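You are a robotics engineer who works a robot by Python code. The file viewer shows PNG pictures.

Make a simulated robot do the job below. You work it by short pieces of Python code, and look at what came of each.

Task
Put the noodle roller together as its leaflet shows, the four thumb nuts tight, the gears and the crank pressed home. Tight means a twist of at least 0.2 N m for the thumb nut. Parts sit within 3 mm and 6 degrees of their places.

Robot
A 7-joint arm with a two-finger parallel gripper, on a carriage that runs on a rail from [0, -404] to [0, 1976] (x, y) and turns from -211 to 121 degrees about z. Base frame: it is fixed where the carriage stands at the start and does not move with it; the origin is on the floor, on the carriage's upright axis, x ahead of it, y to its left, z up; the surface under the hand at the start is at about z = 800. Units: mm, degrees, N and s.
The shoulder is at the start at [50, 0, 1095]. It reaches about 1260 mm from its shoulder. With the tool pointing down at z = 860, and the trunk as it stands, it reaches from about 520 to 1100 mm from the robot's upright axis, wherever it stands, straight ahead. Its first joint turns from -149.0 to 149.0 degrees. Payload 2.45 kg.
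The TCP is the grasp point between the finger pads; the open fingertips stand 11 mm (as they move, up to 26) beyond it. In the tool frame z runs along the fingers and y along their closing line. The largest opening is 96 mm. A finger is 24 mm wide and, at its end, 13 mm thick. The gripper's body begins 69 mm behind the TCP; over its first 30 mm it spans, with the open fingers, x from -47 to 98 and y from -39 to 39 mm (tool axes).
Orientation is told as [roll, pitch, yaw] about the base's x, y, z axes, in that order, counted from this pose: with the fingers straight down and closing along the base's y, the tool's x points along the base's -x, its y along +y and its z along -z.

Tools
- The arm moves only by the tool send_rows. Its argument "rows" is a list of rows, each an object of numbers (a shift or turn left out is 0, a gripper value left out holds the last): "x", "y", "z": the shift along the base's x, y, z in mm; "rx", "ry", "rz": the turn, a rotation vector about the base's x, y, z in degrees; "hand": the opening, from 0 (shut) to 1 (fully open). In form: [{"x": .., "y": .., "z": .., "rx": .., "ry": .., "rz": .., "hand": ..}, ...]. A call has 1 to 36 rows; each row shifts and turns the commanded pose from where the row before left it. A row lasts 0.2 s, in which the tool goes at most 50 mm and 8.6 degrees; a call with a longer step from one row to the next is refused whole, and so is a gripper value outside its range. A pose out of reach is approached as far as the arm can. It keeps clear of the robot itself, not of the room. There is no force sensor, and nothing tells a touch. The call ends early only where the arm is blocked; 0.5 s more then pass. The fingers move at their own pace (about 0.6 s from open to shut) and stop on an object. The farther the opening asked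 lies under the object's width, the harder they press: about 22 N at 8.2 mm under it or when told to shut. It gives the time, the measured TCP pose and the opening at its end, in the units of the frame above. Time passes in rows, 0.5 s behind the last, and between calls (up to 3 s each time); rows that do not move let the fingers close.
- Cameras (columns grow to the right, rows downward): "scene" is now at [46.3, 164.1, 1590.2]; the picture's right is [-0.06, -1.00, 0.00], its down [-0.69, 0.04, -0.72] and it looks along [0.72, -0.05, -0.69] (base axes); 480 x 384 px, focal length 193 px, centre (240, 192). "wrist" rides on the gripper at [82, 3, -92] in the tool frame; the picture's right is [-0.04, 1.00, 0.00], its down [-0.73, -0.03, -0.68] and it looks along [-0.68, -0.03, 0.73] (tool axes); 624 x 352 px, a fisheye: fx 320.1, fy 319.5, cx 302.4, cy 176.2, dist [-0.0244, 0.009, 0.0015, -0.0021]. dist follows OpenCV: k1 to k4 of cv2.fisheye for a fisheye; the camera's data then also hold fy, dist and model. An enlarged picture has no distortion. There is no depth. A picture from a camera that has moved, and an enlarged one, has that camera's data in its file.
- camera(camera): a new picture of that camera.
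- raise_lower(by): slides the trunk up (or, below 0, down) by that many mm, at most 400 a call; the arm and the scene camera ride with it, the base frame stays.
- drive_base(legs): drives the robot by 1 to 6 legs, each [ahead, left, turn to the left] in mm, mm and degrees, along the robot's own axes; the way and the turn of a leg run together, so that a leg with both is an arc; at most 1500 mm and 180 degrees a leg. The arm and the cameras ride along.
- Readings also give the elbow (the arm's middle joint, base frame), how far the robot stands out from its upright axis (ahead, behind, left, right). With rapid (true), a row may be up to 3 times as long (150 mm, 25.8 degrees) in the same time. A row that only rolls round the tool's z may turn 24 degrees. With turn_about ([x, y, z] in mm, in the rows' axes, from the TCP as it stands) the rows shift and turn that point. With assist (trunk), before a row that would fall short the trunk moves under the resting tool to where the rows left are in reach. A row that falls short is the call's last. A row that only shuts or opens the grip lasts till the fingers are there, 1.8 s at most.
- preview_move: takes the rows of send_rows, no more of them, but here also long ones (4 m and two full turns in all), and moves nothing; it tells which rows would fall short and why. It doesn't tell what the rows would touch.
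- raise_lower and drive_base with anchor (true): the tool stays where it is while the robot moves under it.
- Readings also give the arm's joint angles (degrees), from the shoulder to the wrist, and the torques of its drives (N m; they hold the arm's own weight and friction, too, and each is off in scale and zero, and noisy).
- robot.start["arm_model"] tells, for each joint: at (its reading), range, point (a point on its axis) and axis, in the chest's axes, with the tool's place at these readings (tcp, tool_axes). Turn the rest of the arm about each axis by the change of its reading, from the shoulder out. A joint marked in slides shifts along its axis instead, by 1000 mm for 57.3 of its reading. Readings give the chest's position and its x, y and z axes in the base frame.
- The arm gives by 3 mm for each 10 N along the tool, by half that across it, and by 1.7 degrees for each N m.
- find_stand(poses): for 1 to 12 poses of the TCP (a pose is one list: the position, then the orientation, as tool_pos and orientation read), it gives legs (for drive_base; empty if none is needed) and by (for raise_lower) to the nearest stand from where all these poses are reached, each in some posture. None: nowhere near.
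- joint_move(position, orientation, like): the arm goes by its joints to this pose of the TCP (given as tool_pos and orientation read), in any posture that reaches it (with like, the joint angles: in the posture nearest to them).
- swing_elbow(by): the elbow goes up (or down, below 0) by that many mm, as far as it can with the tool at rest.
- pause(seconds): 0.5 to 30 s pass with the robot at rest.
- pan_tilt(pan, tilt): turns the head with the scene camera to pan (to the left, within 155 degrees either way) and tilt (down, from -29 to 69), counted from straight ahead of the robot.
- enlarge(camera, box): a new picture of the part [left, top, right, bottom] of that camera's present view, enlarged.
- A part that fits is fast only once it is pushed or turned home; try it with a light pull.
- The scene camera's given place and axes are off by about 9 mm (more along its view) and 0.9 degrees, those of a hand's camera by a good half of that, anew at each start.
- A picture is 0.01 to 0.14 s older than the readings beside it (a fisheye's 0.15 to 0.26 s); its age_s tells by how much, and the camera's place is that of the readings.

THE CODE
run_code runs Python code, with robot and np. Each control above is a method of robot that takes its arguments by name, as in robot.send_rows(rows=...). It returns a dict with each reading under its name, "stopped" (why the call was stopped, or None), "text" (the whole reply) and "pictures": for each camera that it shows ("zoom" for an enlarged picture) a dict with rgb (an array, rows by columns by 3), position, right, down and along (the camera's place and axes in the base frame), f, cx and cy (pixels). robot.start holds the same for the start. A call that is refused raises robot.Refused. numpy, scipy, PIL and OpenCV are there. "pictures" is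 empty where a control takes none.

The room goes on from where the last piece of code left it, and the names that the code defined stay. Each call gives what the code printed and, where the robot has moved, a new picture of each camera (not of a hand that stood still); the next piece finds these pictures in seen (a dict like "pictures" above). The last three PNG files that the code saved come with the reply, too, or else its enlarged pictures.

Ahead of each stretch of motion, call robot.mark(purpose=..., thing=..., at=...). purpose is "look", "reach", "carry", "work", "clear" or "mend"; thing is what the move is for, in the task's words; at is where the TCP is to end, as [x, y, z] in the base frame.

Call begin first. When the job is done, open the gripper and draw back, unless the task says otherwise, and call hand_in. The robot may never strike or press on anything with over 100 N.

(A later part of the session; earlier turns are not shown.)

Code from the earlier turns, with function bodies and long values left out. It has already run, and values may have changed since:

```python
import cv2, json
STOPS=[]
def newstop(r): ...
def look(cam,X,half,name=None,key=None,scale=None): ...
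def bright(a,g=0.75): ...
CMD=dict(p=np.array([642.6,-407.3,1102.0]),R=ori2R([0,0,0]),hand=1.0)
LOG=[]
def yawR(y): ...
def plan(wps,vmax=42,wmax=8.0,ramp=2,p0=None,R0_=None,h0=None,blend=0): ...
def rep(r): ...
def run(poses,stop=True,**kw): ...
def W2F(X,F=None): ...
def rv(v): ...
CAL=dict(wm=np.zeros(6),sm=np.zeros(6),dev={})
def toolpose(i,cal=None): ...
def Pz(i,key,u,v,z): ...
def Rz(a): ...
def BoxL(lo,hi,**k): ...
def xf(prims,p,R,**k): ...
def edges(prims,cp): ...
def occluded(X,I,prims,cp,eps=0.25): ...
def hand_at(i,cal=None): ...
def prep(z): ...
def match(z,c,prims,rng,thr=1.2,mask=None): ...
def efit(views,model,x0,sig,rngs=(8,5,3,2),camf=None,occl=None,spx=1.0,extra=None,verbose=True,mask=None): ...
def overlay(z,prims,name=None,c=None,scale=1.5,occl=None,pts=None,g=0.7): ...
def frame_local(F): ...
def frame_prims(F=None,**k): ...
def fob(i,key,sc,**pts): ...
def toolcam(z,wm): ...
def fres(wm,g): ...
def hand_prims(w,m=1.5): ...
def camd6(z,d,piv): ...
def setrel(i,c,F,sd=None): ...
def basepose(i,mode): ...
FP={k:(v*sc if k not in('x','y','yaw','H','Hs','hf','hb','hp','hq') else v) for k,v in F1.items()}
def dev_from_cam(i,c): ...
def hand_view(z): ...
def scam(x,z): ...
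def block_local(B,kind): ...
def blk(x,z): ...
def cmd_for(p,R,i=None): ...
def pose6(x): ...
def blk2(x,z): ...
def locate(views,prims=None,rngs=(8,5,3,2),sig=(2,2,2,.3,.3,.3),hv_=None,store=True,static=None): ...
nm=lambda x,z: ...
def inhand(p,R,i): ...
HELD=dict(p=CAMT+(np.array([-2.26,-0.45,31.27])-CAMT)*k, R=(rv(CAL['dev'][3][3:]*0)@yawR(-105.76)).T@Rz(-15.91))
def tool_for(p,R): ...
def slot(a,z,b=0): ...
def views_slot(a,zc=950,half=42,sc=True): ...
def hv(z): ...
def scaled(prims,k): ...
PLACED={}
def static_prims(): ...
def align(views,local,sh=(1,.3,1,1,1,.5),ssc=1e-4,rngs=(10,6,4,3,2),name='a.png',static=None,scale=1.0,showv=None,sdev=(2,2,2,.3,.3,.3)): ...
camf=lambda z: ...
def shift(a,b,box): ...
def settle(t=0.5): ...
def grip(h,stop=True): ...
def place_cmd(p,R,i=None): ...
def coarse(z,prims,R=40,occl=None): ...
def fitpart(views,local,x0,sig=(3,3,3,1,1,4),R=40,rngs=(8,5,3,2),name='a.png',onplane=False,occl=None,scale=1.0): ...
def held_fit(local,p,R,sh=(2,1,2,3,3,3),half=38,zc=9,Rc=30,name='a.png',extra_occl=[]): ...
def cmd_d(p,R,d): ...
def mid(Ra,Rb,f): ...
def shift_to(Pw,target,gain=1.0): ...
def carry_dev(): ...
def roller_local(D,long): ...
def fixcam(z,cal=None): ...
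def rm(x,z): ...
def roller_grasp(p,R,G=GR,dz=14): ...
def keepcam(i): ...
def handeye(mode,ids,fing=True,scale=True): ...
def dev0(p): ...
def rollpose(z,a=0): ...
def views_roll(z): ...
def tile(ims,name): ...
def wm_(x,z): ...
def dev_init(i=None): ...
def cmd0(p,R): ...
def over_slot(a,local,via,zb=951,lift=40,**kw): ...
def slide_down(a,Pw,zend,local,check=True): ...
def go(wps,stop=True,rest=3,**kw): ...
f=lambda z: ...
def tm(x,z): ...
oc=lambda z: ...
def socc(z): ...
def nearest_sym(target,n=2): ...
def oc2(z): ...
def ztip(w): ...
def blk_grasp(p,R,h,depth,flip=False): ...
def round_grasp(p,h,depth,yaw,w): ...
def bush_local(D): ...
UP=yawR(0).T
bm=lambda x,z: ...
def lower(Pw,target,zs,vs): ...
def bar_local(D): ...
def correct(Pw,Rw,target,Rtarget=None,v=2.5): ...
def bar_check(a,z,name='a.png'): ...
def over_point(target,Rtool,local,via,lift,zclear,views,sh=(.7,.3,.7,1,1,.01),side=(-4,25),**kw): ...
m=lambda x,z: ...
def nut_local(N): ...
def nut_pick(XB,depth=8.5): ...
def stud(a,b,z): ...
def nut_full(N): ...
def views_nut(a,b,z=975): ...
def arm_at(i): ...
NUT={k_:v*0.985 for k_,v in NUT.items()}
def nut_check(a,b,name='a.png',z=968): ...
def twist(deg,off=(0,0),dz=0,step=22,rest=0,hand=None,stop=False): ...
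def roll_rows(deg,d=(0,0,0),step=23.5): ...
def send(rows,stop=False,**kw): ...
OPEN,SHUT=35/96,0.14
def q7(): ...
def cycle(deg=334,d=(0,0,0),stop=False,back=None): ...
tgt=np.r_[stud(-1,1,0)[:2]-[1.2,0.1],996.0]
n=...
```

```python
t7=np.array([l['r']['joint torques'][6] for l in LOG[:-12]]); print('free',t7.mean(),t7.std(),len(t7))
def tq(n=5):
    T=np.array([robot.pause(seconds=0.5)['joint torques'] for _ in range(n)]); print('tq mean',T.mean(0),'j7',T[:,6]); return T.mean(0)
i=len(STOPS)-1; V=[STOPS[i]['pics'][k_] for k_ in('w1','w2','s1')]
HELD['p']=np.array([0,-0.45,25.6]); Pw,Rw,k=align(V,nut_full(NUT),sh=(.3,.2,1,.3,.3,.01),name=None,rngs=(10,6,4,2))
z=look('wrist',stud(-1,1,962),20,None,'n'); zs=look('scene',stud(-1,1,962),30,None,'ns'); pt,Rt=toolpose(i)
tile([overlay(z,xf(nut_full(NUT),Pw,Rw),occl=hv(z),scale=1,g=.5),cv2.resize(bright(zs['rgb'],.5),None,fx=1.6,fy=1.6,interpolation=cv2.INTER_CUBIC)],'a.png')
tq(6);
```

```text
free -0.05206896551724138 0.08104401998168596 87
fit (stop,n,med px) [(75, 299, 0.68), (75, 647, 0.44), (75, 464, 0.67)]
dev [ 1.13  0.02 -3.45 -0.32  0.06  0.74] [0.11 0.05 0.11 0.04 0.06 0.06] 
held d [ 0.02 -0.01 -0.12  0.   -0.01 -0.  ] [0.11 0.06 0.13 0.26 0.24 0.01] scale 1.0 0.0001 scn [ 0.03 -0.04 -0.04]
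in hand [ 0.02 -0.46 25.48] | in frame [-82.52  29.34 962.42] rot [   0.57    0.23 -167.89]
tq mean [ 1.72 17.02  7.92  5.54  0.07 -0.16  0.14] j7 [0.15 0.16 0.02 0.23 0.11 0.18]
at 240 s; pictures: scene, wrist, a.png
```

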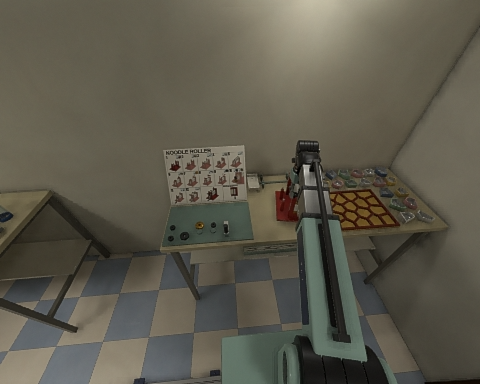

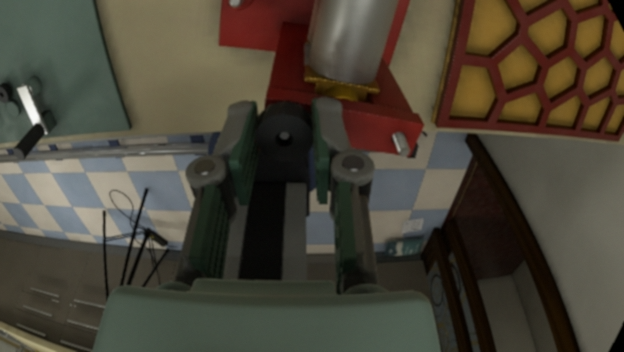

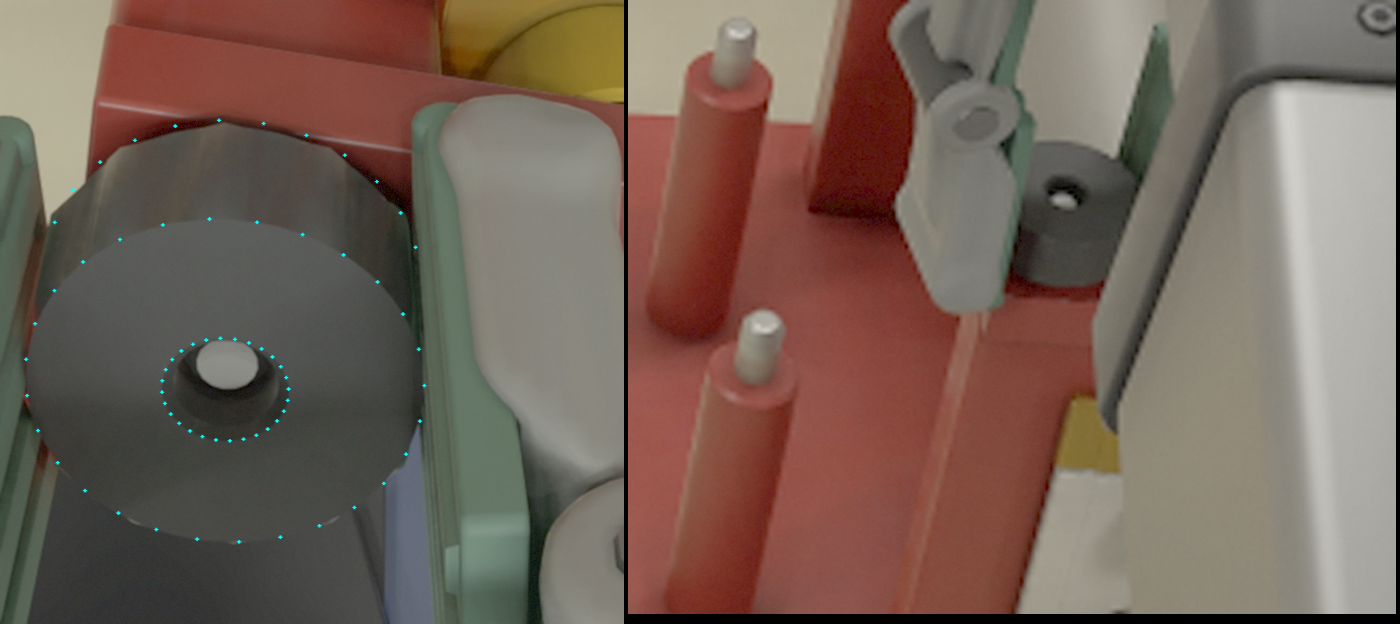

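```python
PLACED['nutNL']=[dict(q,use=False) for q in xf(nut_local(NUT),stud(-1,1,962.4),np.eye(3))]
NUTS=dict(C=Pz(0,'s_m2',133,455,818.3)+[2,-2,0],A=Pz(0,'s_m1',230,412,818.3)+[2,-2.5,0],B=Pz(0,'s_m1',198,596,818.3)+[3,-3,0]); print(NUTS)
def rolled(deg,R=None): return (CMD['R'] if R is None else R)@Rz(-deg)
def cur_yaw():
    q=LOG[-1]['r']['joint angles']; return -q[0]-q[6]
def go_nut(xy,label,yaw=150,vias=None):
    pg=np.r_[xy[:2],818.3-10.5+ztip(26.5)]; p,_=cmd0(pg,yawR(yaw)); pre=p+[0,0,38]; P0=CMD['p'].copy(); dy=yaw-cur_yaw()
    robot.mark(purpose='reach',thing=label,at=[float(v) for v in p])
    a=P0+[0,0,26]; b=np.r_[a[:2]+(pre[:2]-a[:2])*0.3,a[2]+2]; c=np.r_[a[:2]+(pre[:2]-a[:2])*0.65,985]; d=np.r_[a[:2]+(pre[:2]-a[:2])*0.95,925]
    W=[(a,CMD['R'],None,25),(b,rolled(dy*0.33),40/96),(c,rolled(dy*0.66)),(d,rolled(dy*0.97)),(pre+[0,0,20],rolled(dy)),(pre,rolled(dy),None,18)]
    go(W,wmax=22,rest=4); dev_init()
    v1=look('wrist',np.r_[xy[:2],815],24,None,'blk')
    return fitpart([v1],nut_local(NUT),np.r_[xy[:2],806.5,0,0,0],sig=(2,2,3,.01,.01,.01),name='a.png',R=80,onplane=True)
robot.mark(purpose='clear',thing='thumb nut 1',at=[float(v) for v in CMD['p']+[0,0,26]])
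grip(38/96,stop=False)
XB=go_nut(NUTS['C'],'thumb nut 2')
z=look('wrist',NUTS['A'],40,'b.png','nutA',1)
```

```text
{'C': array([625.14, 268.09, 818.3 ]), 'A': array([627.84, 466.93, 818.3 ]), 'B': array([567.58, 464.73, 818.3 ])}
t 240.5 pos [641.1, -120.8, 989.4] ori [0.2, -0.1, -179.2] w 38.0 err [ 2.34 -2.88 -1.96] [-0.11  0.16 -0.07] stopped None
   q [11.4, 100.5, 4.4, 4.4, -0.2, -100.6, 167.6] tq [1.22, 15.9, 9.45, 6.39, 0.18, 0.1, 0.03] chest [-0.1, 0.2, 1094.7]
Traceback (most recent call last):
  File "code100", line 17, in <module>
    XB=go_nut(NUTS['C'],'thumb nut 2')
  File "code100", line 12, in go_nut
    go(W,wmax=22,rest=4); dev_init()
    ~~^^^^^^^^^^^^^^^^^^
  File "code54", line 5, in go
    return run(P,stop=stop)
  File "code8", line 41, in run
    ch=poses[i:i+36]; r=robot.send_rows(rows=torows(ch),**kw)
                        ~~~~~~~~~~~~~~~^^^^^^^^^^^^^^^^^^^^^^
Refused: row 3 steps farther than a row can; nothing moved
at 241 s; pictures: scene, wrist
```

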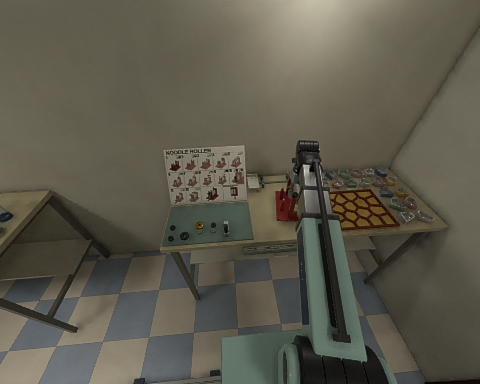

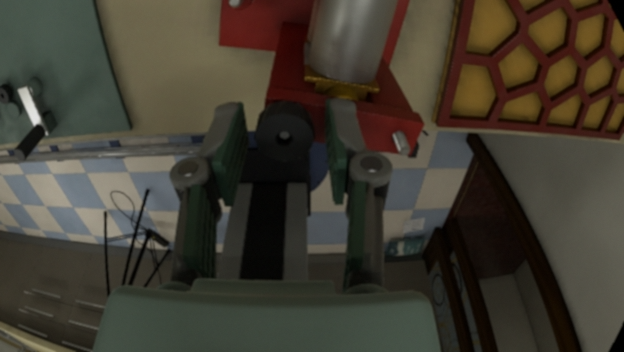

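```python
def go_nut(xy,label,yaw=150):
    pg=np.r_[xy[:2],818.3-10.5+ztip(26.5)]; p,_=cmd0(pg,yawR(yaw)); pre=p+[0,0,38]; P0=CMD['p'].copy(); dy=yaw-cur_yaw()
    robot.mark(purpose='reach',thing=label,at=[float(v) for v in p])
    a=P0+[0,0,24]; L=np.linalg.norm(pre[:2]-a[:2]); d2=min(dy,(L+110)/42*7.8); d1=dy-d2
    b=np.r_[a[:2]+(pre[:2]-a[:2])*0.3,a[2]+2]; c=np.r_[a[:2]+(pre[:2]-a[:2])*0.65,985]; d=np.r_[a[:2]+(pre[:2]-a[:2])*0.95,925]
    R0_=CMD['R'].copy(); n=max(3,int(np.ceil(d1/22)))
    for zr in (24,8,0):
        P1=[(P0+[0,0,zr*(k_+1)/n],rolled(d1*(k_+1)/n,R0_),CMD['hand']) for k_ in range(n)]; Ra=rolled(d1,R0_)
        W=([(a,Ra,None,25)] if zr<24 else [])+[(b,rolled(d2*0.3,Ra),40/96),(c,rolled(d2*0.62,Ra)),(d,rolled(d2*0.92,Ra)),(pre+[0,0,20],rolled(d2,Ra)),(pre,rolled(d2,Ra),None,18)]
        P2=plan(W,p0=P1[-1][0],R0_=Ra,wmax=8.3); P=P1+P2+[P2[-1]]*4
        try: run(P); break
        except robot.Refused as e: print('refused',zr,e)
    dev_init()
    v1=look('wrist',np.r_[xy[:2],815],24,None,'blk')
    return fitpart([v1],nut_local(NUT),np.r_[xy[:2],806.5,0,0,0],sig=(2,2,3,.01,.01,.01),name='a.png',R=80,onplane=True)
XB=go_nut(NUTS['C'],'thumb nut 2')
z=look('wrist',NUTS['A'],40,'b.png','nutA',1)
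```

```text
refused 24 row 1 steps farther than a row can; nothing moved
t 246.6 pos [623.7, 264.6, 870.4] ori [-0.2, 0.1, 150.1] w 40.0 err [ 1.49 -2.72 -3.35] [ 0.21 -0.13  0.23] stopped None
   q [-24.8, 89.4, 4.9, 4.9, -0.1, -89.2, -125.3] tq [0.8, 18.67, 1.98, 0.15, 0.06, -0.03, -0.07] chest [-0.1, 0.2, 1094.7]
   stop 76 cam in tool [ 80.05   2.99 -92.97] [-0.6777, -0.0255, 0.7348]
fit (stop,n,med px) [(76, 56, 0.2)]
part [623.8  268.85 806.9   -0.     0.     0.  ] +- [0.14 0.12 0.31 0.01 0.01 0.01]
at 247 s; pictures: scene, wrist, a.png, b.png
```

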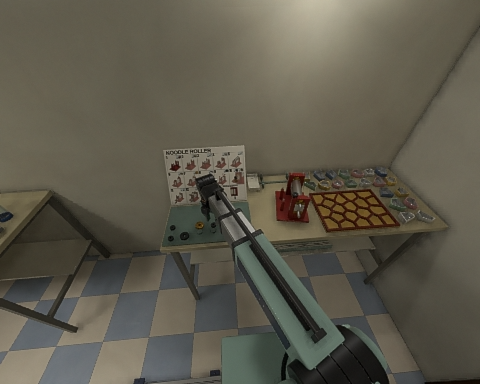

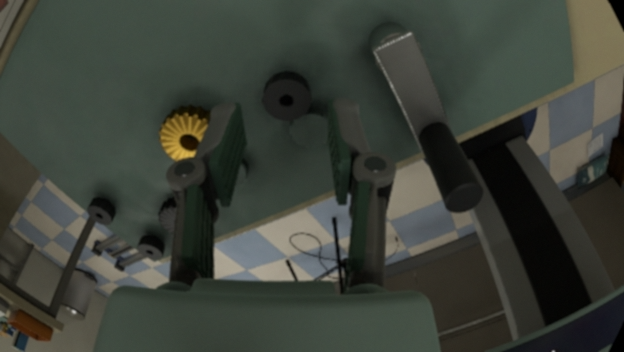

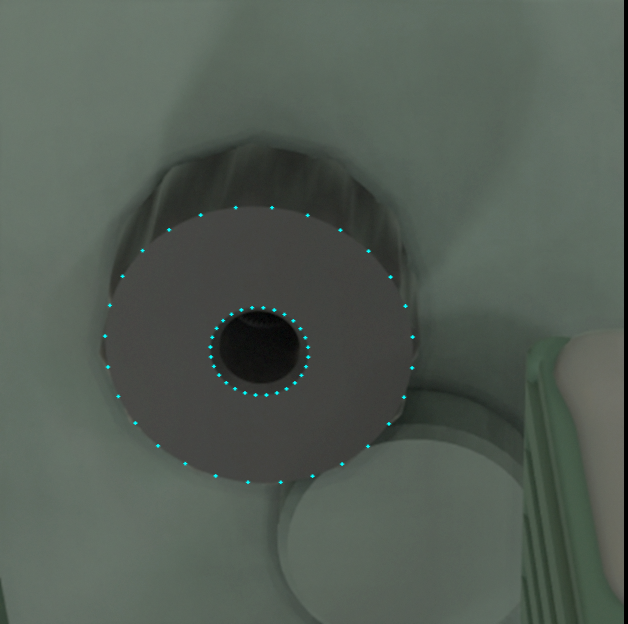

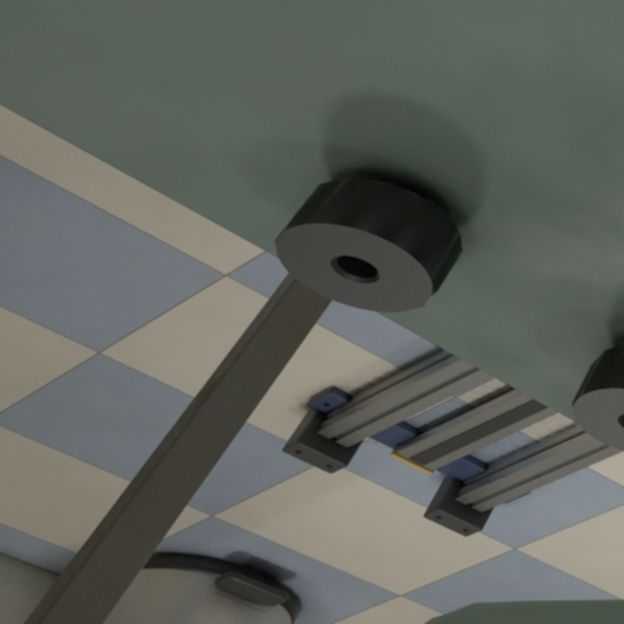

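```python
def nut_pick(XB,depth=8):
    pg=np.r_[XB[:2],XB[2]+NUT['h']-depth+ztip(26.5)]; pt,Rt=toolpose(len(STOPS)-1); pg=pg-Rt@[0,-0.45,0]; p,_=cmd_for(pg,Rt); R=CMD['R']; print(p)
    assert np.linalg.norm(p[:2]-CMD['p'][:2])<8
    go([(p+[0,0,20],R,None,18),(p,R,None,15)],stop=False); r=grip(SHUT); dev_init(); assert 24<r['gripper_width']<29
    held_fit(nut_local(NUT),[0,0,ztip(26.5)+NUT['h']-depth],UP,sh=(2,1,2,.3,.3,.01),zc=9,half=24,name='b.png'); HELD['R']=UP.copy()
def cur_off():
    s=STOPS[-1]; return CAL['dev'][s['id']]-dev0(s['cmd'])
nut_pick(XB); print(cur_off())
OFF=np.r_[1.2,-1.8,cur_off()[2],0,0,0.2]
robot.mark(purpose='carry',thing='thumb nut 2',at=[float(v) for v in stud(-1,-1,996)])
Pw,Rw,k=over_point(stud(-1,-1,981),yawR(150),nut_full(NUT),[(628,215,-70,.5),(632,0,4,.9)],60,996,lambda:views_nut(-1,-1),sh=(.3,.3,.3,.3,.3,.01),side=(0,25))
print('nut - stud tip',W2F(Pw)-[-FP['L'],-FP['s'],FP['Hs']])
```

```text
[621.2  268.89 840.86]
t 247.9 pos [622.6, 267.3, 838.2] ori [-0.2, 0.1, 150.1] w 40.0 err [ 1.4  -1.59 -2.66] [ 0.21 -0.13  0.23] stopped None
   q [-25.0, 86.4, 5.0, 5.0, -0.1, -86.3, -125.1] tq [0.44, 17.53, -1.12, -1.55, 0.15, -0.04, 0.06] chest [-0.1, 0.2, 1094.7]
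t 248.8 pos [623.2, 266.5, 839.2] ori [-0.2, 0.2, 150.1] w 25.6 err [ 2.   -2.39 -1.66] [ 0.16 -0.21  0.23] stopped None
   q [-25.0, 86.4, 5.0, 4.9, -0.1, -86.2, -125.1] tq [0.71, 18.11, -1.3, -1.19, 0.35, -0.06, -0.13] chest [-0.1, 0.2, 1094.7]
   stop 77
fit (stop,n,med px) [(77, 50, 0.26)]
in hand [-0.03 -0.5  29.99] turn [ 0.16 -0.04  0.  ] +- [0.27 0.06 0.33 0.26 0.26 0.01]
[ 0.93 -1.85 -2.03  0.13 -0.09  0.23]
t 253.1 pos [632.3, -178.0, 1014.7] ori [-0.2, 0.2, 150.1] w 25.6 err [ 4.6  -2.53 -0.04] [ 0.16 -0.21  0.08] stopped None
   q [17.0, 102.5, 4.6, 4.6, 0.1, -102.3, -167.1] tq [0.66, 17.09, 9.98, 7.36, 0.12, 0.01, -0.16] chest [-0.1, 0.2, 1094.7]
   stop 78 cam in tool [ 79.43   4.26 -90.44] [-0.6794, -0.026, 0.7334]
fit (stop,n,med px) [(78, 275, 1.31), (78, 729, 0.45), (78, 630, 0.96)]
dev [ 2.14 -1.24 -3.72  0.24 -0.25 -0.11] [0.11 0.09 0.14 0.05 0.05 0.04] 
held d [ 0.19  0.04 -0.24  0.13  0.02 -0.  ] [0.12 0.06 0.14 0.27 0.25 0.01] scale 1.0 0.0001 scn [ 0.05 -0.04 -0.05]
in hand [ 0.16 -0.45 29.74] | in frame [-81.21 -30.12 981.28] rot [ -0.42   0.21 160.41]
nut - stud tip [ 1.22 -0.97 10.04]
at 253 s; pictures: scene, wrist, b.png, a.png
```

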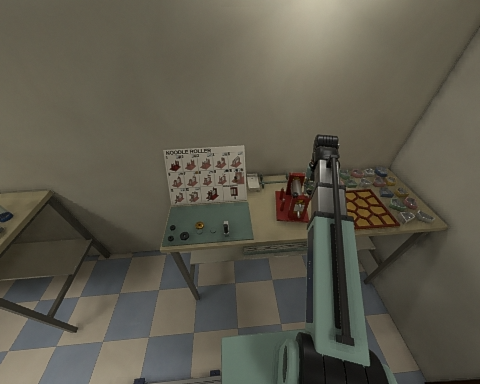

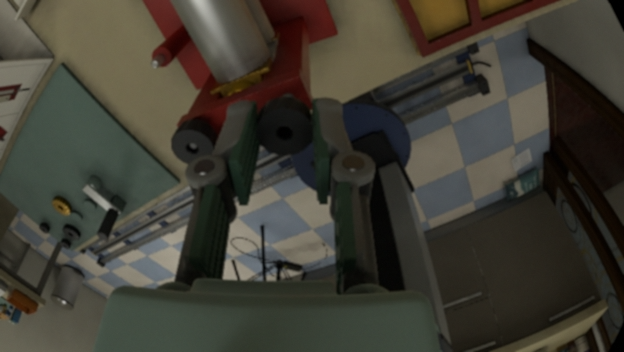

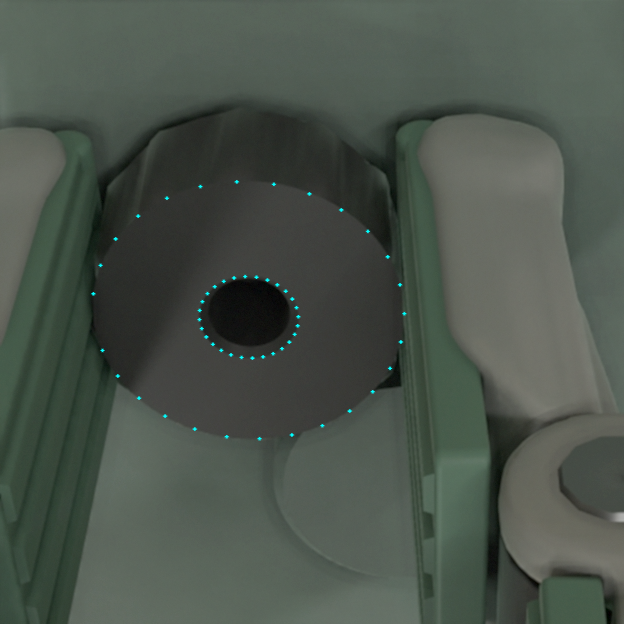

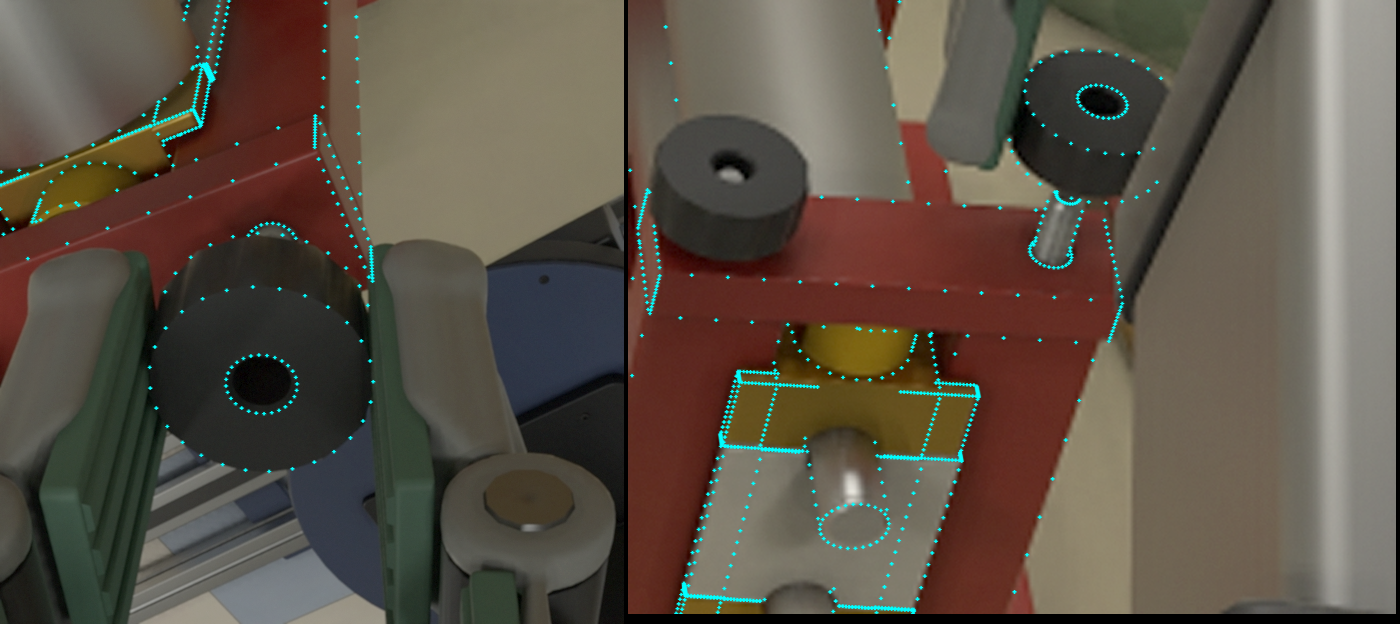

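```python
def nut_on(a,b,Pw):
    go([(shift_to(Pw,stud(a,b,min(979,Pw[2]))),CMD['R'],None,2),(shift_to(Pw,stud(a,b,976.5)),CMD['R'],None,2)]); carry_dev()
    Pw=nut_check(a,b,name=None,z=973); e=Pw[:2]-stud(a,b,0)[:2]
    assert np.linalg.norm(e)<1.3, 'off'
    lower(Pw,Pw[:2]-0.7*e,[974.5,971,967,964.6],[1.2,1.5,2.5,1.5]); return nut_check(a,b,z=966)
Pw=nut_on(-1,-1,Pw)
```

```text
t 254.6 pos [628.3, -177.5, 1008.2] ori [-0.2, 0.1, 150.1] w 25.6 err [ 1.62 -3.21 -1.77] [ 0.21 -0.13  0.08] stopped None
   q [17.0, 102.1, 4.5, 4.5, 0.1, -101.9, -167.1] tq [1.81, 17.86, 10.4, 7.51, 0.06, -0.04, 0.06] chest [-0.1, 0.2, 1094.7]
   stop 79 cam in tool [ 79.96   3.05 -91.97] [-0.6777, -0.0262, 0.7349]
fit (stop,n,med px) [(79, 285, 1.03), (79, 750, 0.46), (79, 620, 0.93)]
dev [ 0.24 -1.52 -4.05  0.28 -0.31 -0.1 ] [0.1  0.08 0.15 0.05 0.05 0.03] 
held d [ 0.23  0.03 -0.31  0.11  0.04 -0.  ] [0.12 0.06 0.15 0.26 0.24 0.01] scale 1.0 0.0001 scn [ 0.03 -0.02 -0.03]
in hand [ 0.39 -0.42 29.44] | in frame [-84.01 -29.85 976.48] rot [ -0.6    0.28 160.42]
nut - stud tip [-1.58 -0.7   5.25]
Traceback (most recent call last):
  File "code103", line 7, in <module>
    Pw=nut_on(-1,-1,Pw)
  File "code103", line 5, in nut_on
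    assert np.linalg.norm(e)<1.3, 'off'
           ^^^^^^^^^^^^^^^^^^^^^
AssertionError: off
at 255 s; pictures: scene, wrist, 599_zoom.png, 600_zoom.png, 601_zoom.png
```

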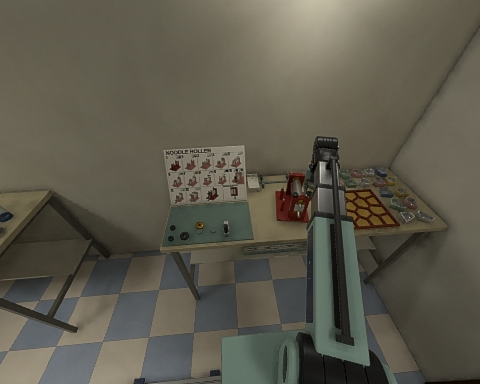

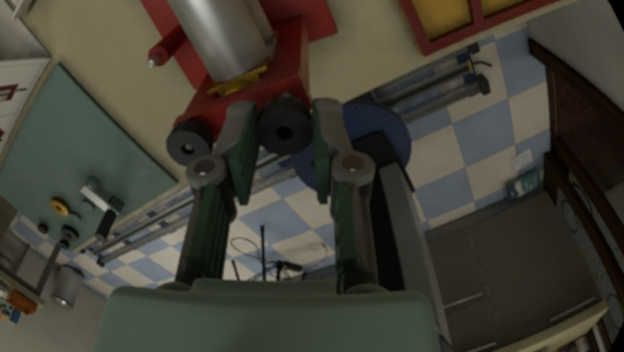

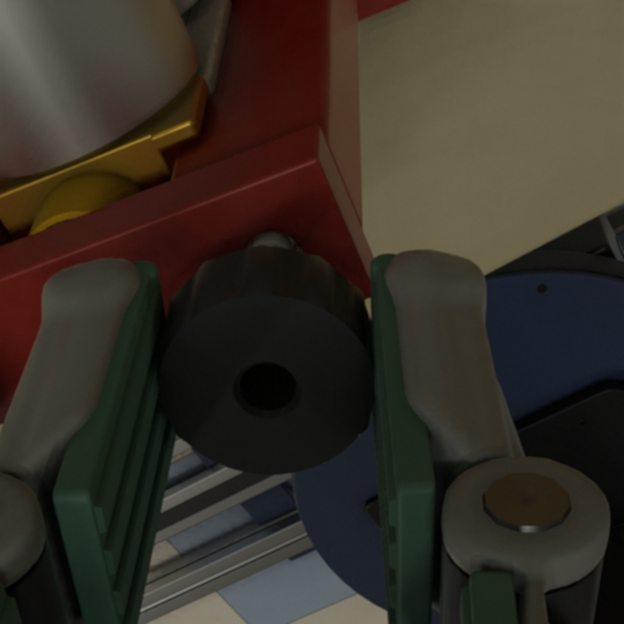

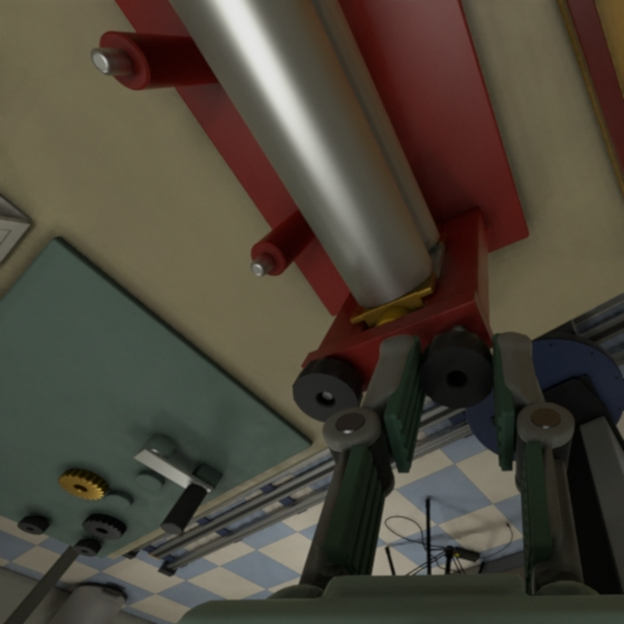

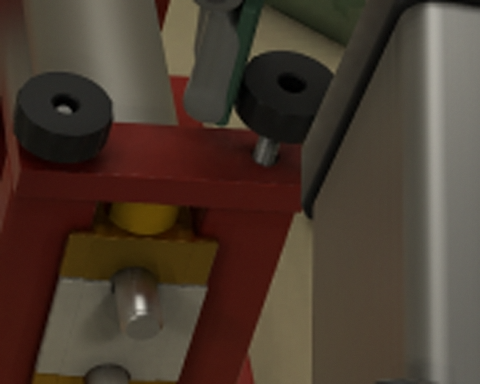

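```python
import inspect
pt,Rt=toolpose(79); Pw=pt+Rt@HELD['p']; print(W2F(Pw))
tg=stud(-1,-1,976.5); e=tg[:2]-Pw[:2]; print(e)
for i in range(76,80): print(i,STOPS[i]['cmd'],CAL['dev'].get(i))
robot.mark(purpose='carry',thing='thumb nut 2',at=[float(v) for v in CMD['p']+[e[0],e[1],-12]])
go([(CMD['p']+np.r_[e*0.8,0],CMD['R'],None,1.5)]); carry_dev()
Pw=nut_check(-1,-1,z=973)
```

```text
[-84.01 -29.85 976.48]
[1.68 0.4 ]
76 [622.21 267.32 873.75] [ 2.38 -0.42 -3.92  0.22 -0.04  0.  ]
77 [621.2  268.89 840.86] [ 2.67  0.13 -3.05  0.22 -0.03  0.01]
78 [ 627.7  -175.47 1014.74] [ 2.14 -1.24 -3.72  0.24 -0.25 -0.11]
79 [ 626.68 -174.29 1009.97] [ 0.24 -1.52 -4.05  0.28 -0.31 -0.1 ]
t 255.5 pos [630.8, -176.7, 1007.1] ori [-0.2, 0.1, 150.1] w 25.6 err [ 2.78 -2.73 -2.87] [ 0.21 -0.13  0.08] stopped None
   q [16.9, 102.1, 4.6, 4.6, 0.1, -101.9, -167.0] tq [1.27, 17.03, 10.13, 7.6, 0.23, -0.04, -0.05] chest [-0.1, 0.2, 1094.7]
   stop 80 cam in tool [ 80.47   4.14 -92.17] [-0.6783, -0.0263, 0.7343]
fit (stop,n,med px) [(80, 261, 1.03), (80, 744, 0.41), (80, 606, 0.97)]
dev [ 0.7  -1.   -4.19  0.27 -0.33 -0.15] [0.11 0.09 0.15 0.05 0.05 0.04] 
held d [ 0.07 -0.03 -0.06  0.05  0.05 -0.  ] [0.13 0.06 0.16 0.26 0.24 0.01] scale 1.0 0.0001 scn [ 0.02 -0.02 -0.02]
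in hand [ 0.46 -0.45 29.37] | in frame [-82.3  -28.7  976.41] rot [ -0.64   0.36 160.36]
nut - stud tip [0.13 0.45 5.17]
at 256 s; pictures: scene, wrist, a.png
```

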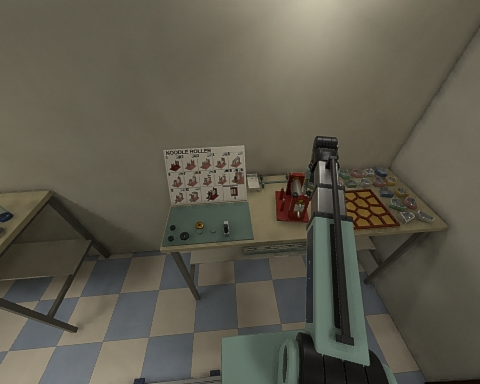

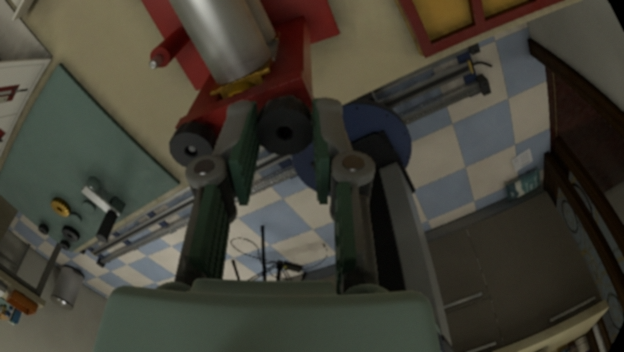

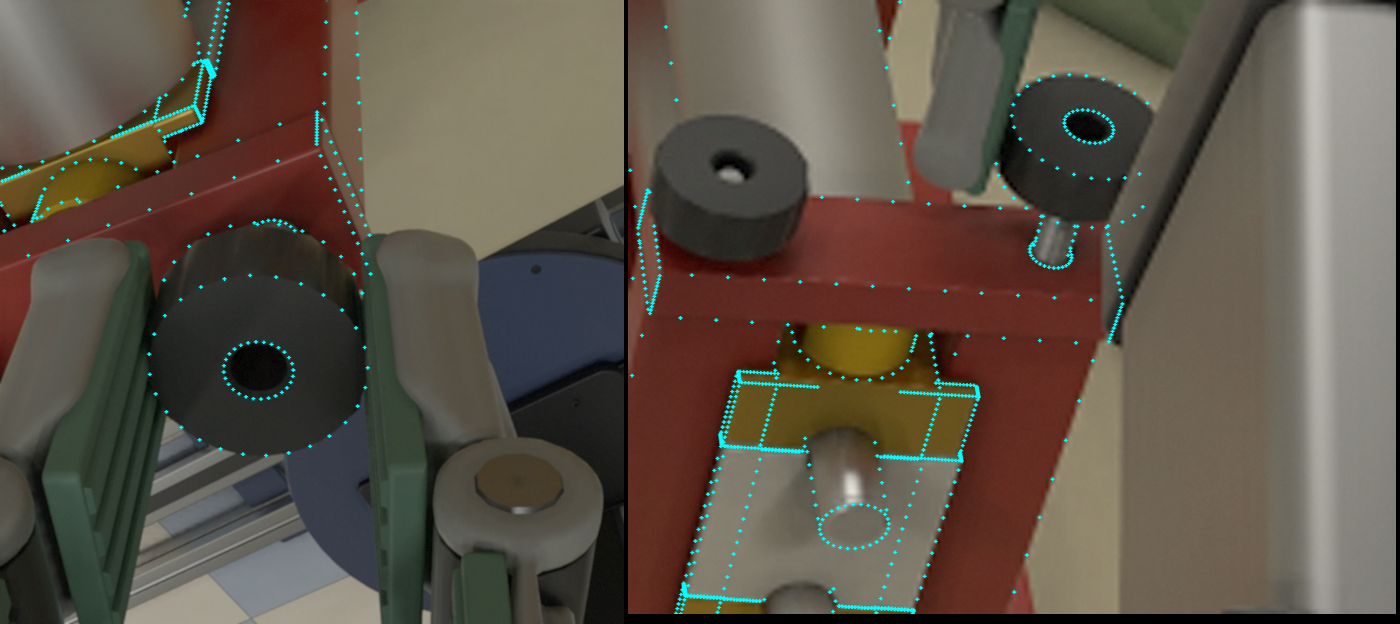

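```python
lower(Pw,Pw[:2],[974.5,971,967,964.6],[1.2,1.5,2.5,1.5]); Pw=nut_check(-1,-1,z=966)
```

```text
t 258.2 pos [630.2, -177.0, 997.9] ori [-0.2, 0.2, 150.1] w 25.6 err [ 2.18 -3.03 -0.26] [ 0.16 -0.21  0.08] stopped None
   q [17.0, 101.2, 4.5, 4.5, 0.0, -101.0, -167.1] tq [0.9, 15.31, 9.03, 5.56, 0.34, -0.09, -0.05] chest [-0.2, 0.2, 1094.7]
   stop 81 cam in tool [ 80.52   2.93 -92.03] [-0.6799, -0.0257, 0.7328]
fit (stop,n,med px) [(81, 260, 0.98), (81, 730, 0.41), (81, 634, 1.0)]
dev [ 0.04 -1.44 -2.36  0.12 -0.41 -0.15] [0.1  0.09 0.14 0.05 0.05 0.03] 
held d [ 0.14 -0.09  0.23 -0.08  0.14  0.  ] [0.11 0.06 0.14 0.26 0.23 0.01] scale 1.0 0.0001 scn [ 0.13 -0.08 -0.16]
in hand [ 0.6  -0.54 29.61] | in frame [-82.65 -29.28 966.2 ] rot [ -0.47   0.64 160.36]
nut - stud tip [-0.22 -0.13 -5.04]
at 258 s; pictures: scene, wrist, a.png
```

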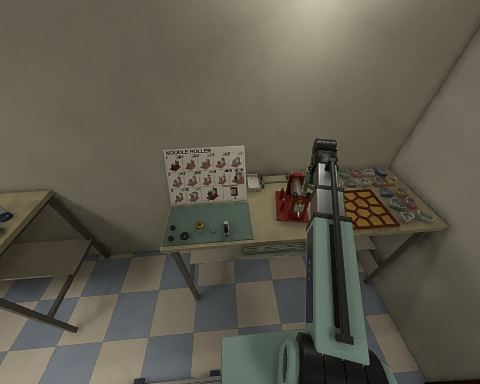

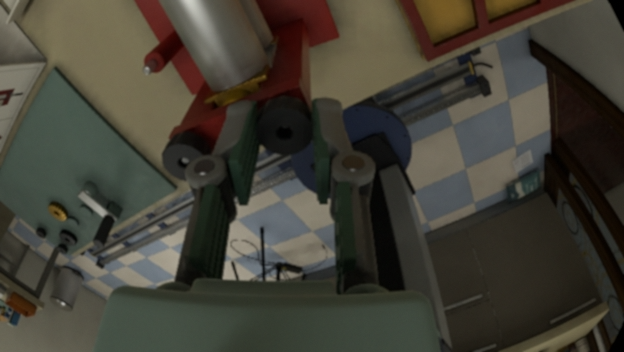

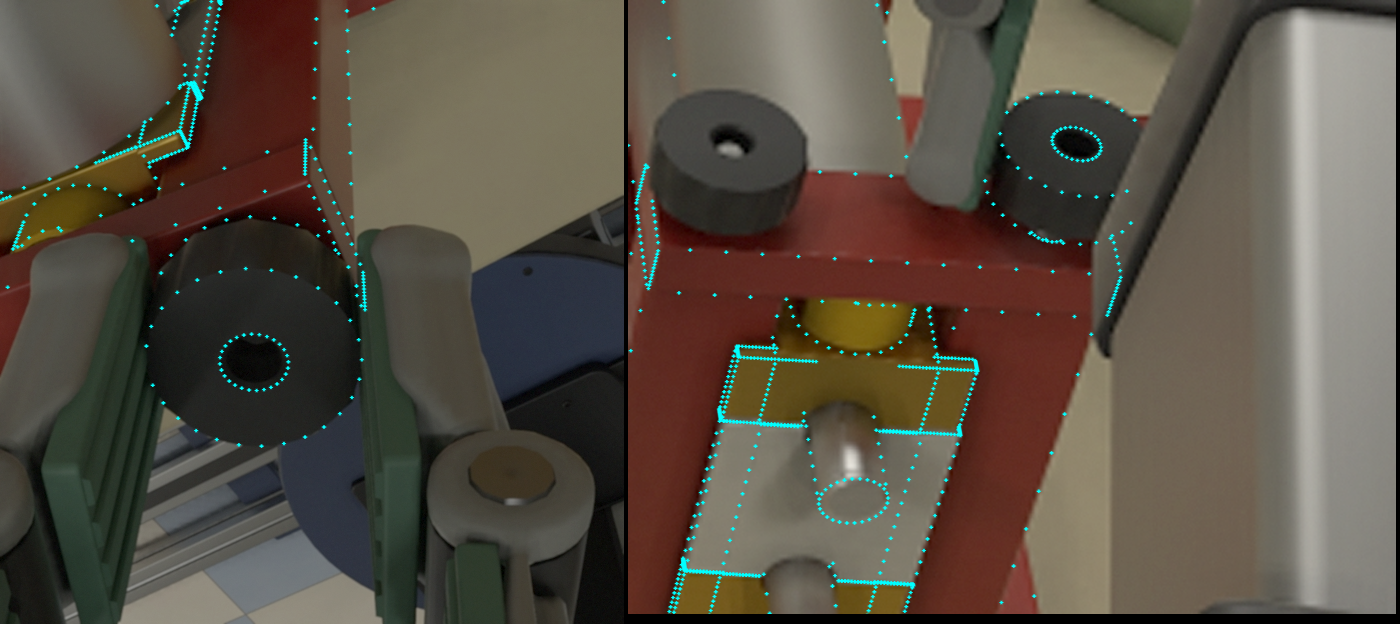

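```python
print(OPEN*96,SHUT*96)
robot.mark(purpose='work',thing='thumb nut 2',at=[float(v) for v in CMD['p']+[0,0,-4]])
twist(-333,off=(0.5,-0.1),dz=-0.3,step=21,rest=2,stop=True)
print(CMD)
```

```text
35.0 13.440000000000001
t 262.4 pos [630.1, -176.8, 996.6] ori [0.1, 0.0, 176.7] w 25.6 err [ 2.1  -2.59 -1.26] [-0.01  0.07 -0.32] stopped None
   q [16.9, 101.1, 4.5, 4.5, -0.1, -101.0, 166.2] tq [1.71, 15.06, 9.56, 5.61, 0.25, -0.06, -0.03] chest [-0.3, 0.1, 1094.7]
   stop 82
{'p': array([ 628.  , -174.21,  997.86]), 'R': array([[ 1.  , -0.05,  0.  ],
       [-0.05, -1.  , -0.  ],
       [ 0.  ,  0.  , -1.  ]]), 'hand': np.float64(0.14)}
at 262 s; pictures: scene, wrist
```

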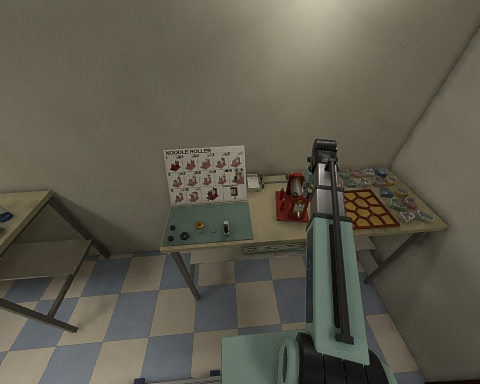

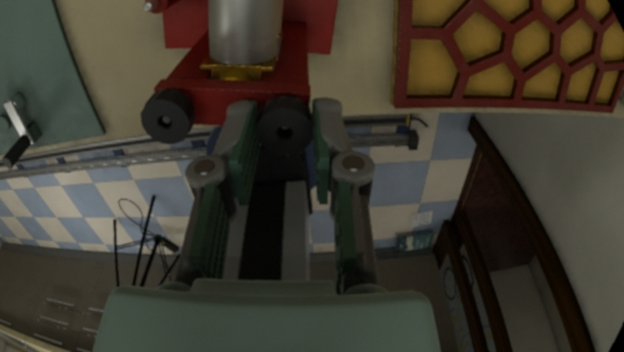

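```python
d=np.r_[stud(-1,-1,0)[:2]-CAL['dev'][81][:2]-CMD['p'][:2],0.3]; print(d)
cycle(d=d); cycle(); cycle(stop=True); tq(1)
carry_dev(); Pw=nut_check(-1,-1,z=963)
```

```text
[1.3  0.51 0.3 ]
t 271.0 pos [631.7, -178.0, 995.7] ori [0.0, 0.0, 176.2] w 26.7 err [ 2.4  -4.3  -1.53] [ 0.09  0.06 -0.02] stopped None
   q [17.0, 100.9, 4.5, 4.5, 0.0, -100.9, 166.9] tq [0.6, 15.21, 9.05, 5.79, 0.44, 0.05, -0.01] chest [-0.3, 0.2, 1094.7]
t 279.5 pos [631.4, -177.3, 993.6] ori [0.0, -0.1, 176.2] w 26.7 err [ 2.1 -3.6 -2.7] [0.1  0.16 0.08] stopped None
   q [17.0, 100.7, 4.5, 4.5, 0.0, -100.9, 167.0] tq [0.23, 17.17, 10.04, 6.76, 0.13, 0.1, 0.14] chest [-0.1, 0.2, 1094.7]
t 288.0 pos [631.2, -177.8, 992.7] ori [0.2, 0.0, 175.9] w 26.5 err [ 1.9  -4.1  -2.67] [-0.11  0.07 -0.22] stopped None
   q [16.9, 100.6, 4.5, 4.5, -0.2, -100.6, 167.2] tq [-0.86, 14.53, 9.09, 5.02, 0.81, 0.2, 0.11] chest [-0.3, 0.0, 1094.7]
   stop 83
tq mean [ 0.61 15.38  8.89  6.41  0.91  0.14  0.01] j7 [0.01]
fit (stop,n,med px) [(83, 155, 0.97), (83, 557, 0.72), (83, 621, 0.96)]
dev [ 0.28 -1.6  -3.88 -0.37 -0.34 -0.54] [0.14 0.07 0.18 0.06 0.07 0.06] 
held d [-0.11  0.42  0.03  0.16 -0.01 -0.  ] [0.15 0.09 0.19 0.28 0.28 0.01] scale 1.0 0.0001 scn [ 0.03 -0.05 -0.07]
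in hand [ 0.49 -0.12 29.64] | in frame [-81.45 -29.29 961.86] rot [   0.05    0.66 -173.92]
nut - stud tip [ 0.98 -0.14 -9.38]
at 289 s; pictures: scene, wrist, a.png
```

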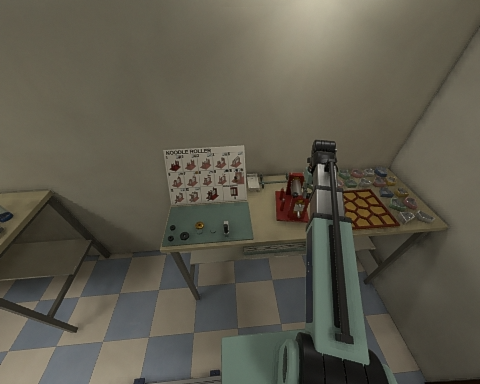

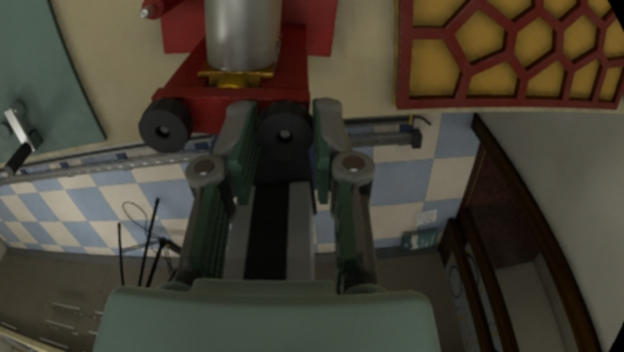

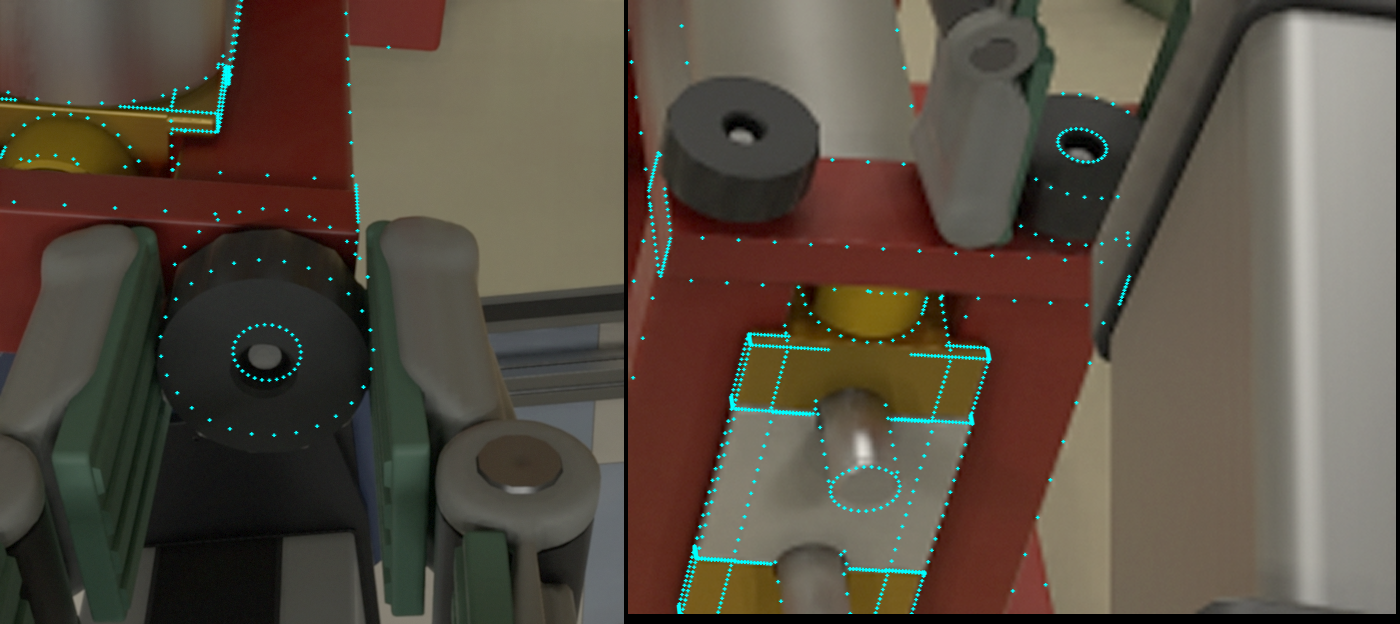

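```python
cycle(deg=110,back=110,d=(-0.8,0.3,0.6),stop=True); tq(4)
```

```text
t 293.2 pos [631.2, -177.8, 992.6] ori [0.2, 0.2, 176.2] w 26.5 err [ 2.7  -4.4  -3.07] [-0.12 -0.13  0.08] stopped None
   q [16.9, 100.7, 4.5, 4.5, -0.1, -100.4, 166.9] tq [0.21, 16.79, 5.56, 3.26, 0.75, -0.44, 0.11] chest [0.1, 0.0, 1094.7]
   stop 84
tq mean [-0.27 16.68  6.58  3.46  0.57 -0.51 -0.01] j7 [ 0.01  0.01  0.   -0.05]
at 295 s; pictures: scene, wrist
```

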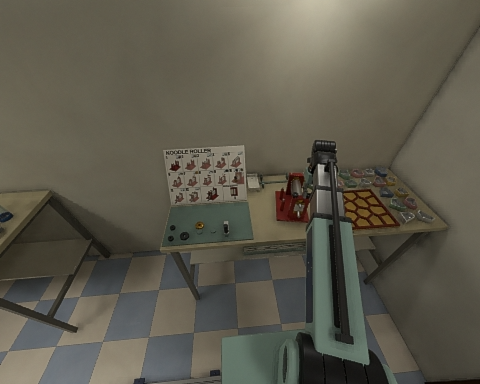

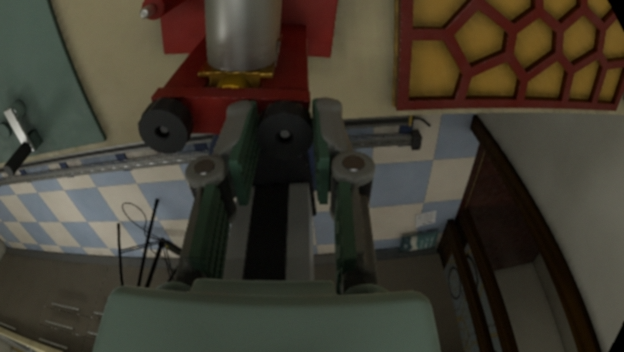

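```python
carry_dev()
HELD['p']=np.array([-0.8,-0.3,28.8])
V=views_nut(-1,-1,963); Pw,Rw,k=align(V,nut_full(NUT),sh=(1.5,.5,1.5,.3,.3,.01),showv=[V[0],V[2]],rngs=(20,12,8,4,2),name='a.png')
print(HELD)
print([ (i,np.round(STOPS[i]['r']['joint torques'],2)) for i in range(70,76)] if 'r' in STOPS[70] else STOPS[70].keys())
```

```text
fit (stop,n,med px) [(84, 241, 1.02), (84, 600, 0.44), (84, 623, 0.9)]
dev [ 1.57 -2.   -4.84 -0.33 -0.33 -0.27] [0.13 0.06 0.18 0.06 0.06 0.05] 
held d [-0.25 -0.3  -0.64 -0.02 -0.09 -0.  ] [0.14 0.06 0.17 0.27 0.25 0.01] scale 1.0 0.0001 scn [ 0.03 -0.04 -0.06]
in hand [-1.05 -0.6  28.16] | in frame [-82.55 -28.97 962.66] rot [   0.04    0.57 -173.65]
{'p': array([-1.05, -0.6 , 28.16]), 'R': array([[-1.  ,  0.  , -0.  ],
       [-0.  ,  1.  ,  0.01],
       [ 0.  ,  0.01, -1.  ]])}
dict_keys(['id', 'pos', 'ori', 'w', 'q', 'tq', 'chest', 'pics', 'R', 'wrist', 'scene', 'cmd', 'cmdR'])
at 295 s; pictures: a.png
```

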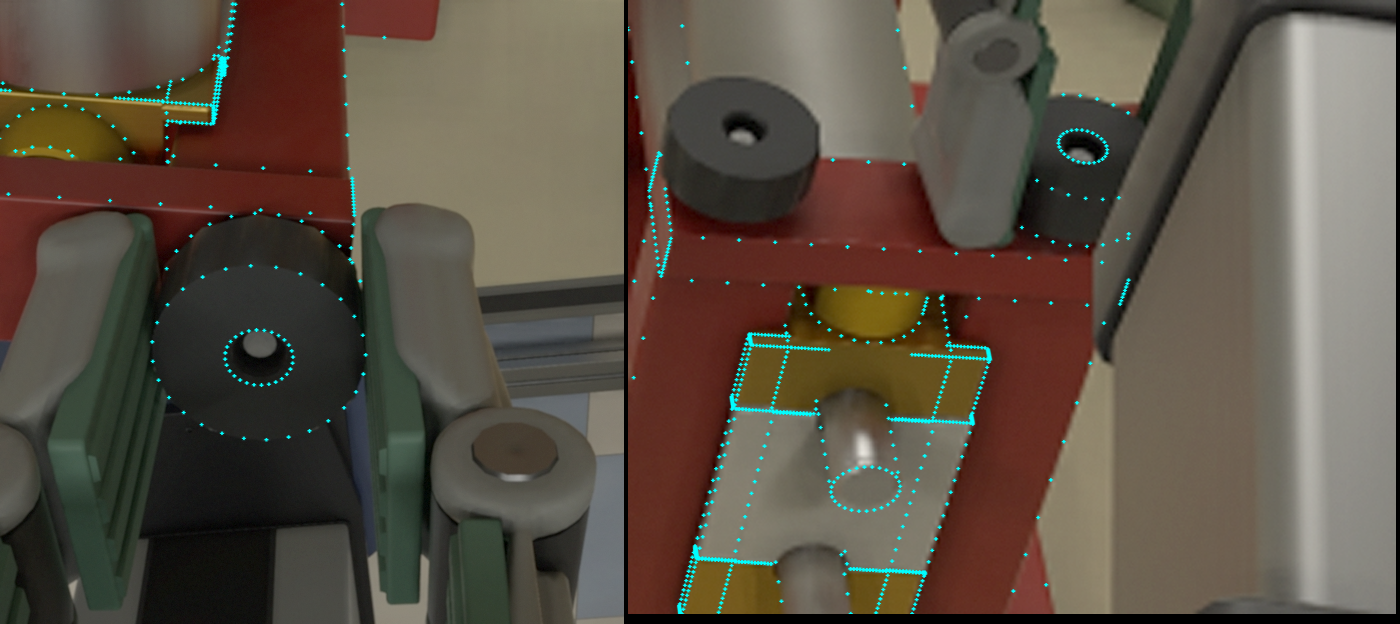

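```python
for i in range(68,76): print(i,STOPS[i]['tq'],STOPS[i]['q'][6])
cycle(deg=200,back=200,d=(-0.5,0.4,0.8),stop=True); tq(4)
```

```text
68 [ 1.03 15.97 11.04  7.88  0.15  0.1   0.15] -162.0
69 [ 1.29 17.02  9.83  6.95 -0.01  0.1  -0.05] -161.8
70 [ 0.77 17.57  8.68  6.49  0.22 -0.17 -0.14] -161.8
71 [ 0.89 12.34  7.68  3.95  0.04 -0.09 -0.07] -161.8
72 [ 1.45 13.95  5.71  1.4  -0.24 -0.48  0.02] -1.9
73 [ 1.79 14.09  8.41  5.73  0.02 -0.09 -0.03] 166.1
74 [ 1.28 17.29  9.34  6.91  0.01  0.09  0.04] 167.0
75 [ 1.17 16.5   7.91  5.32  0.13 -0.19  0.22] 167.0
t 301.5 pos [630.3, -177.2, 990.6] ori [0.1, 0.0, 176.7] w 26.5 err [ 2.3  -4.2  -5.31] [-0.01  0.07  0.58] stopped None
   q [16.9, 100.6, 4.5, 4.5, -0.2, -100.6, 166.3] tq [-0.23, 18.33, 9.04, 5.59, 0.54, -0.36, 0.26] chest [0.1, -0.1, 1094.7]
   stop 85
tq mean [-0.01 18.5   8.82  6.17  0.77 -0.14  0.07] j7 [ 0.2   0.01  0.11 -0.04]
at 304 s; pictures: scene, wrist
```

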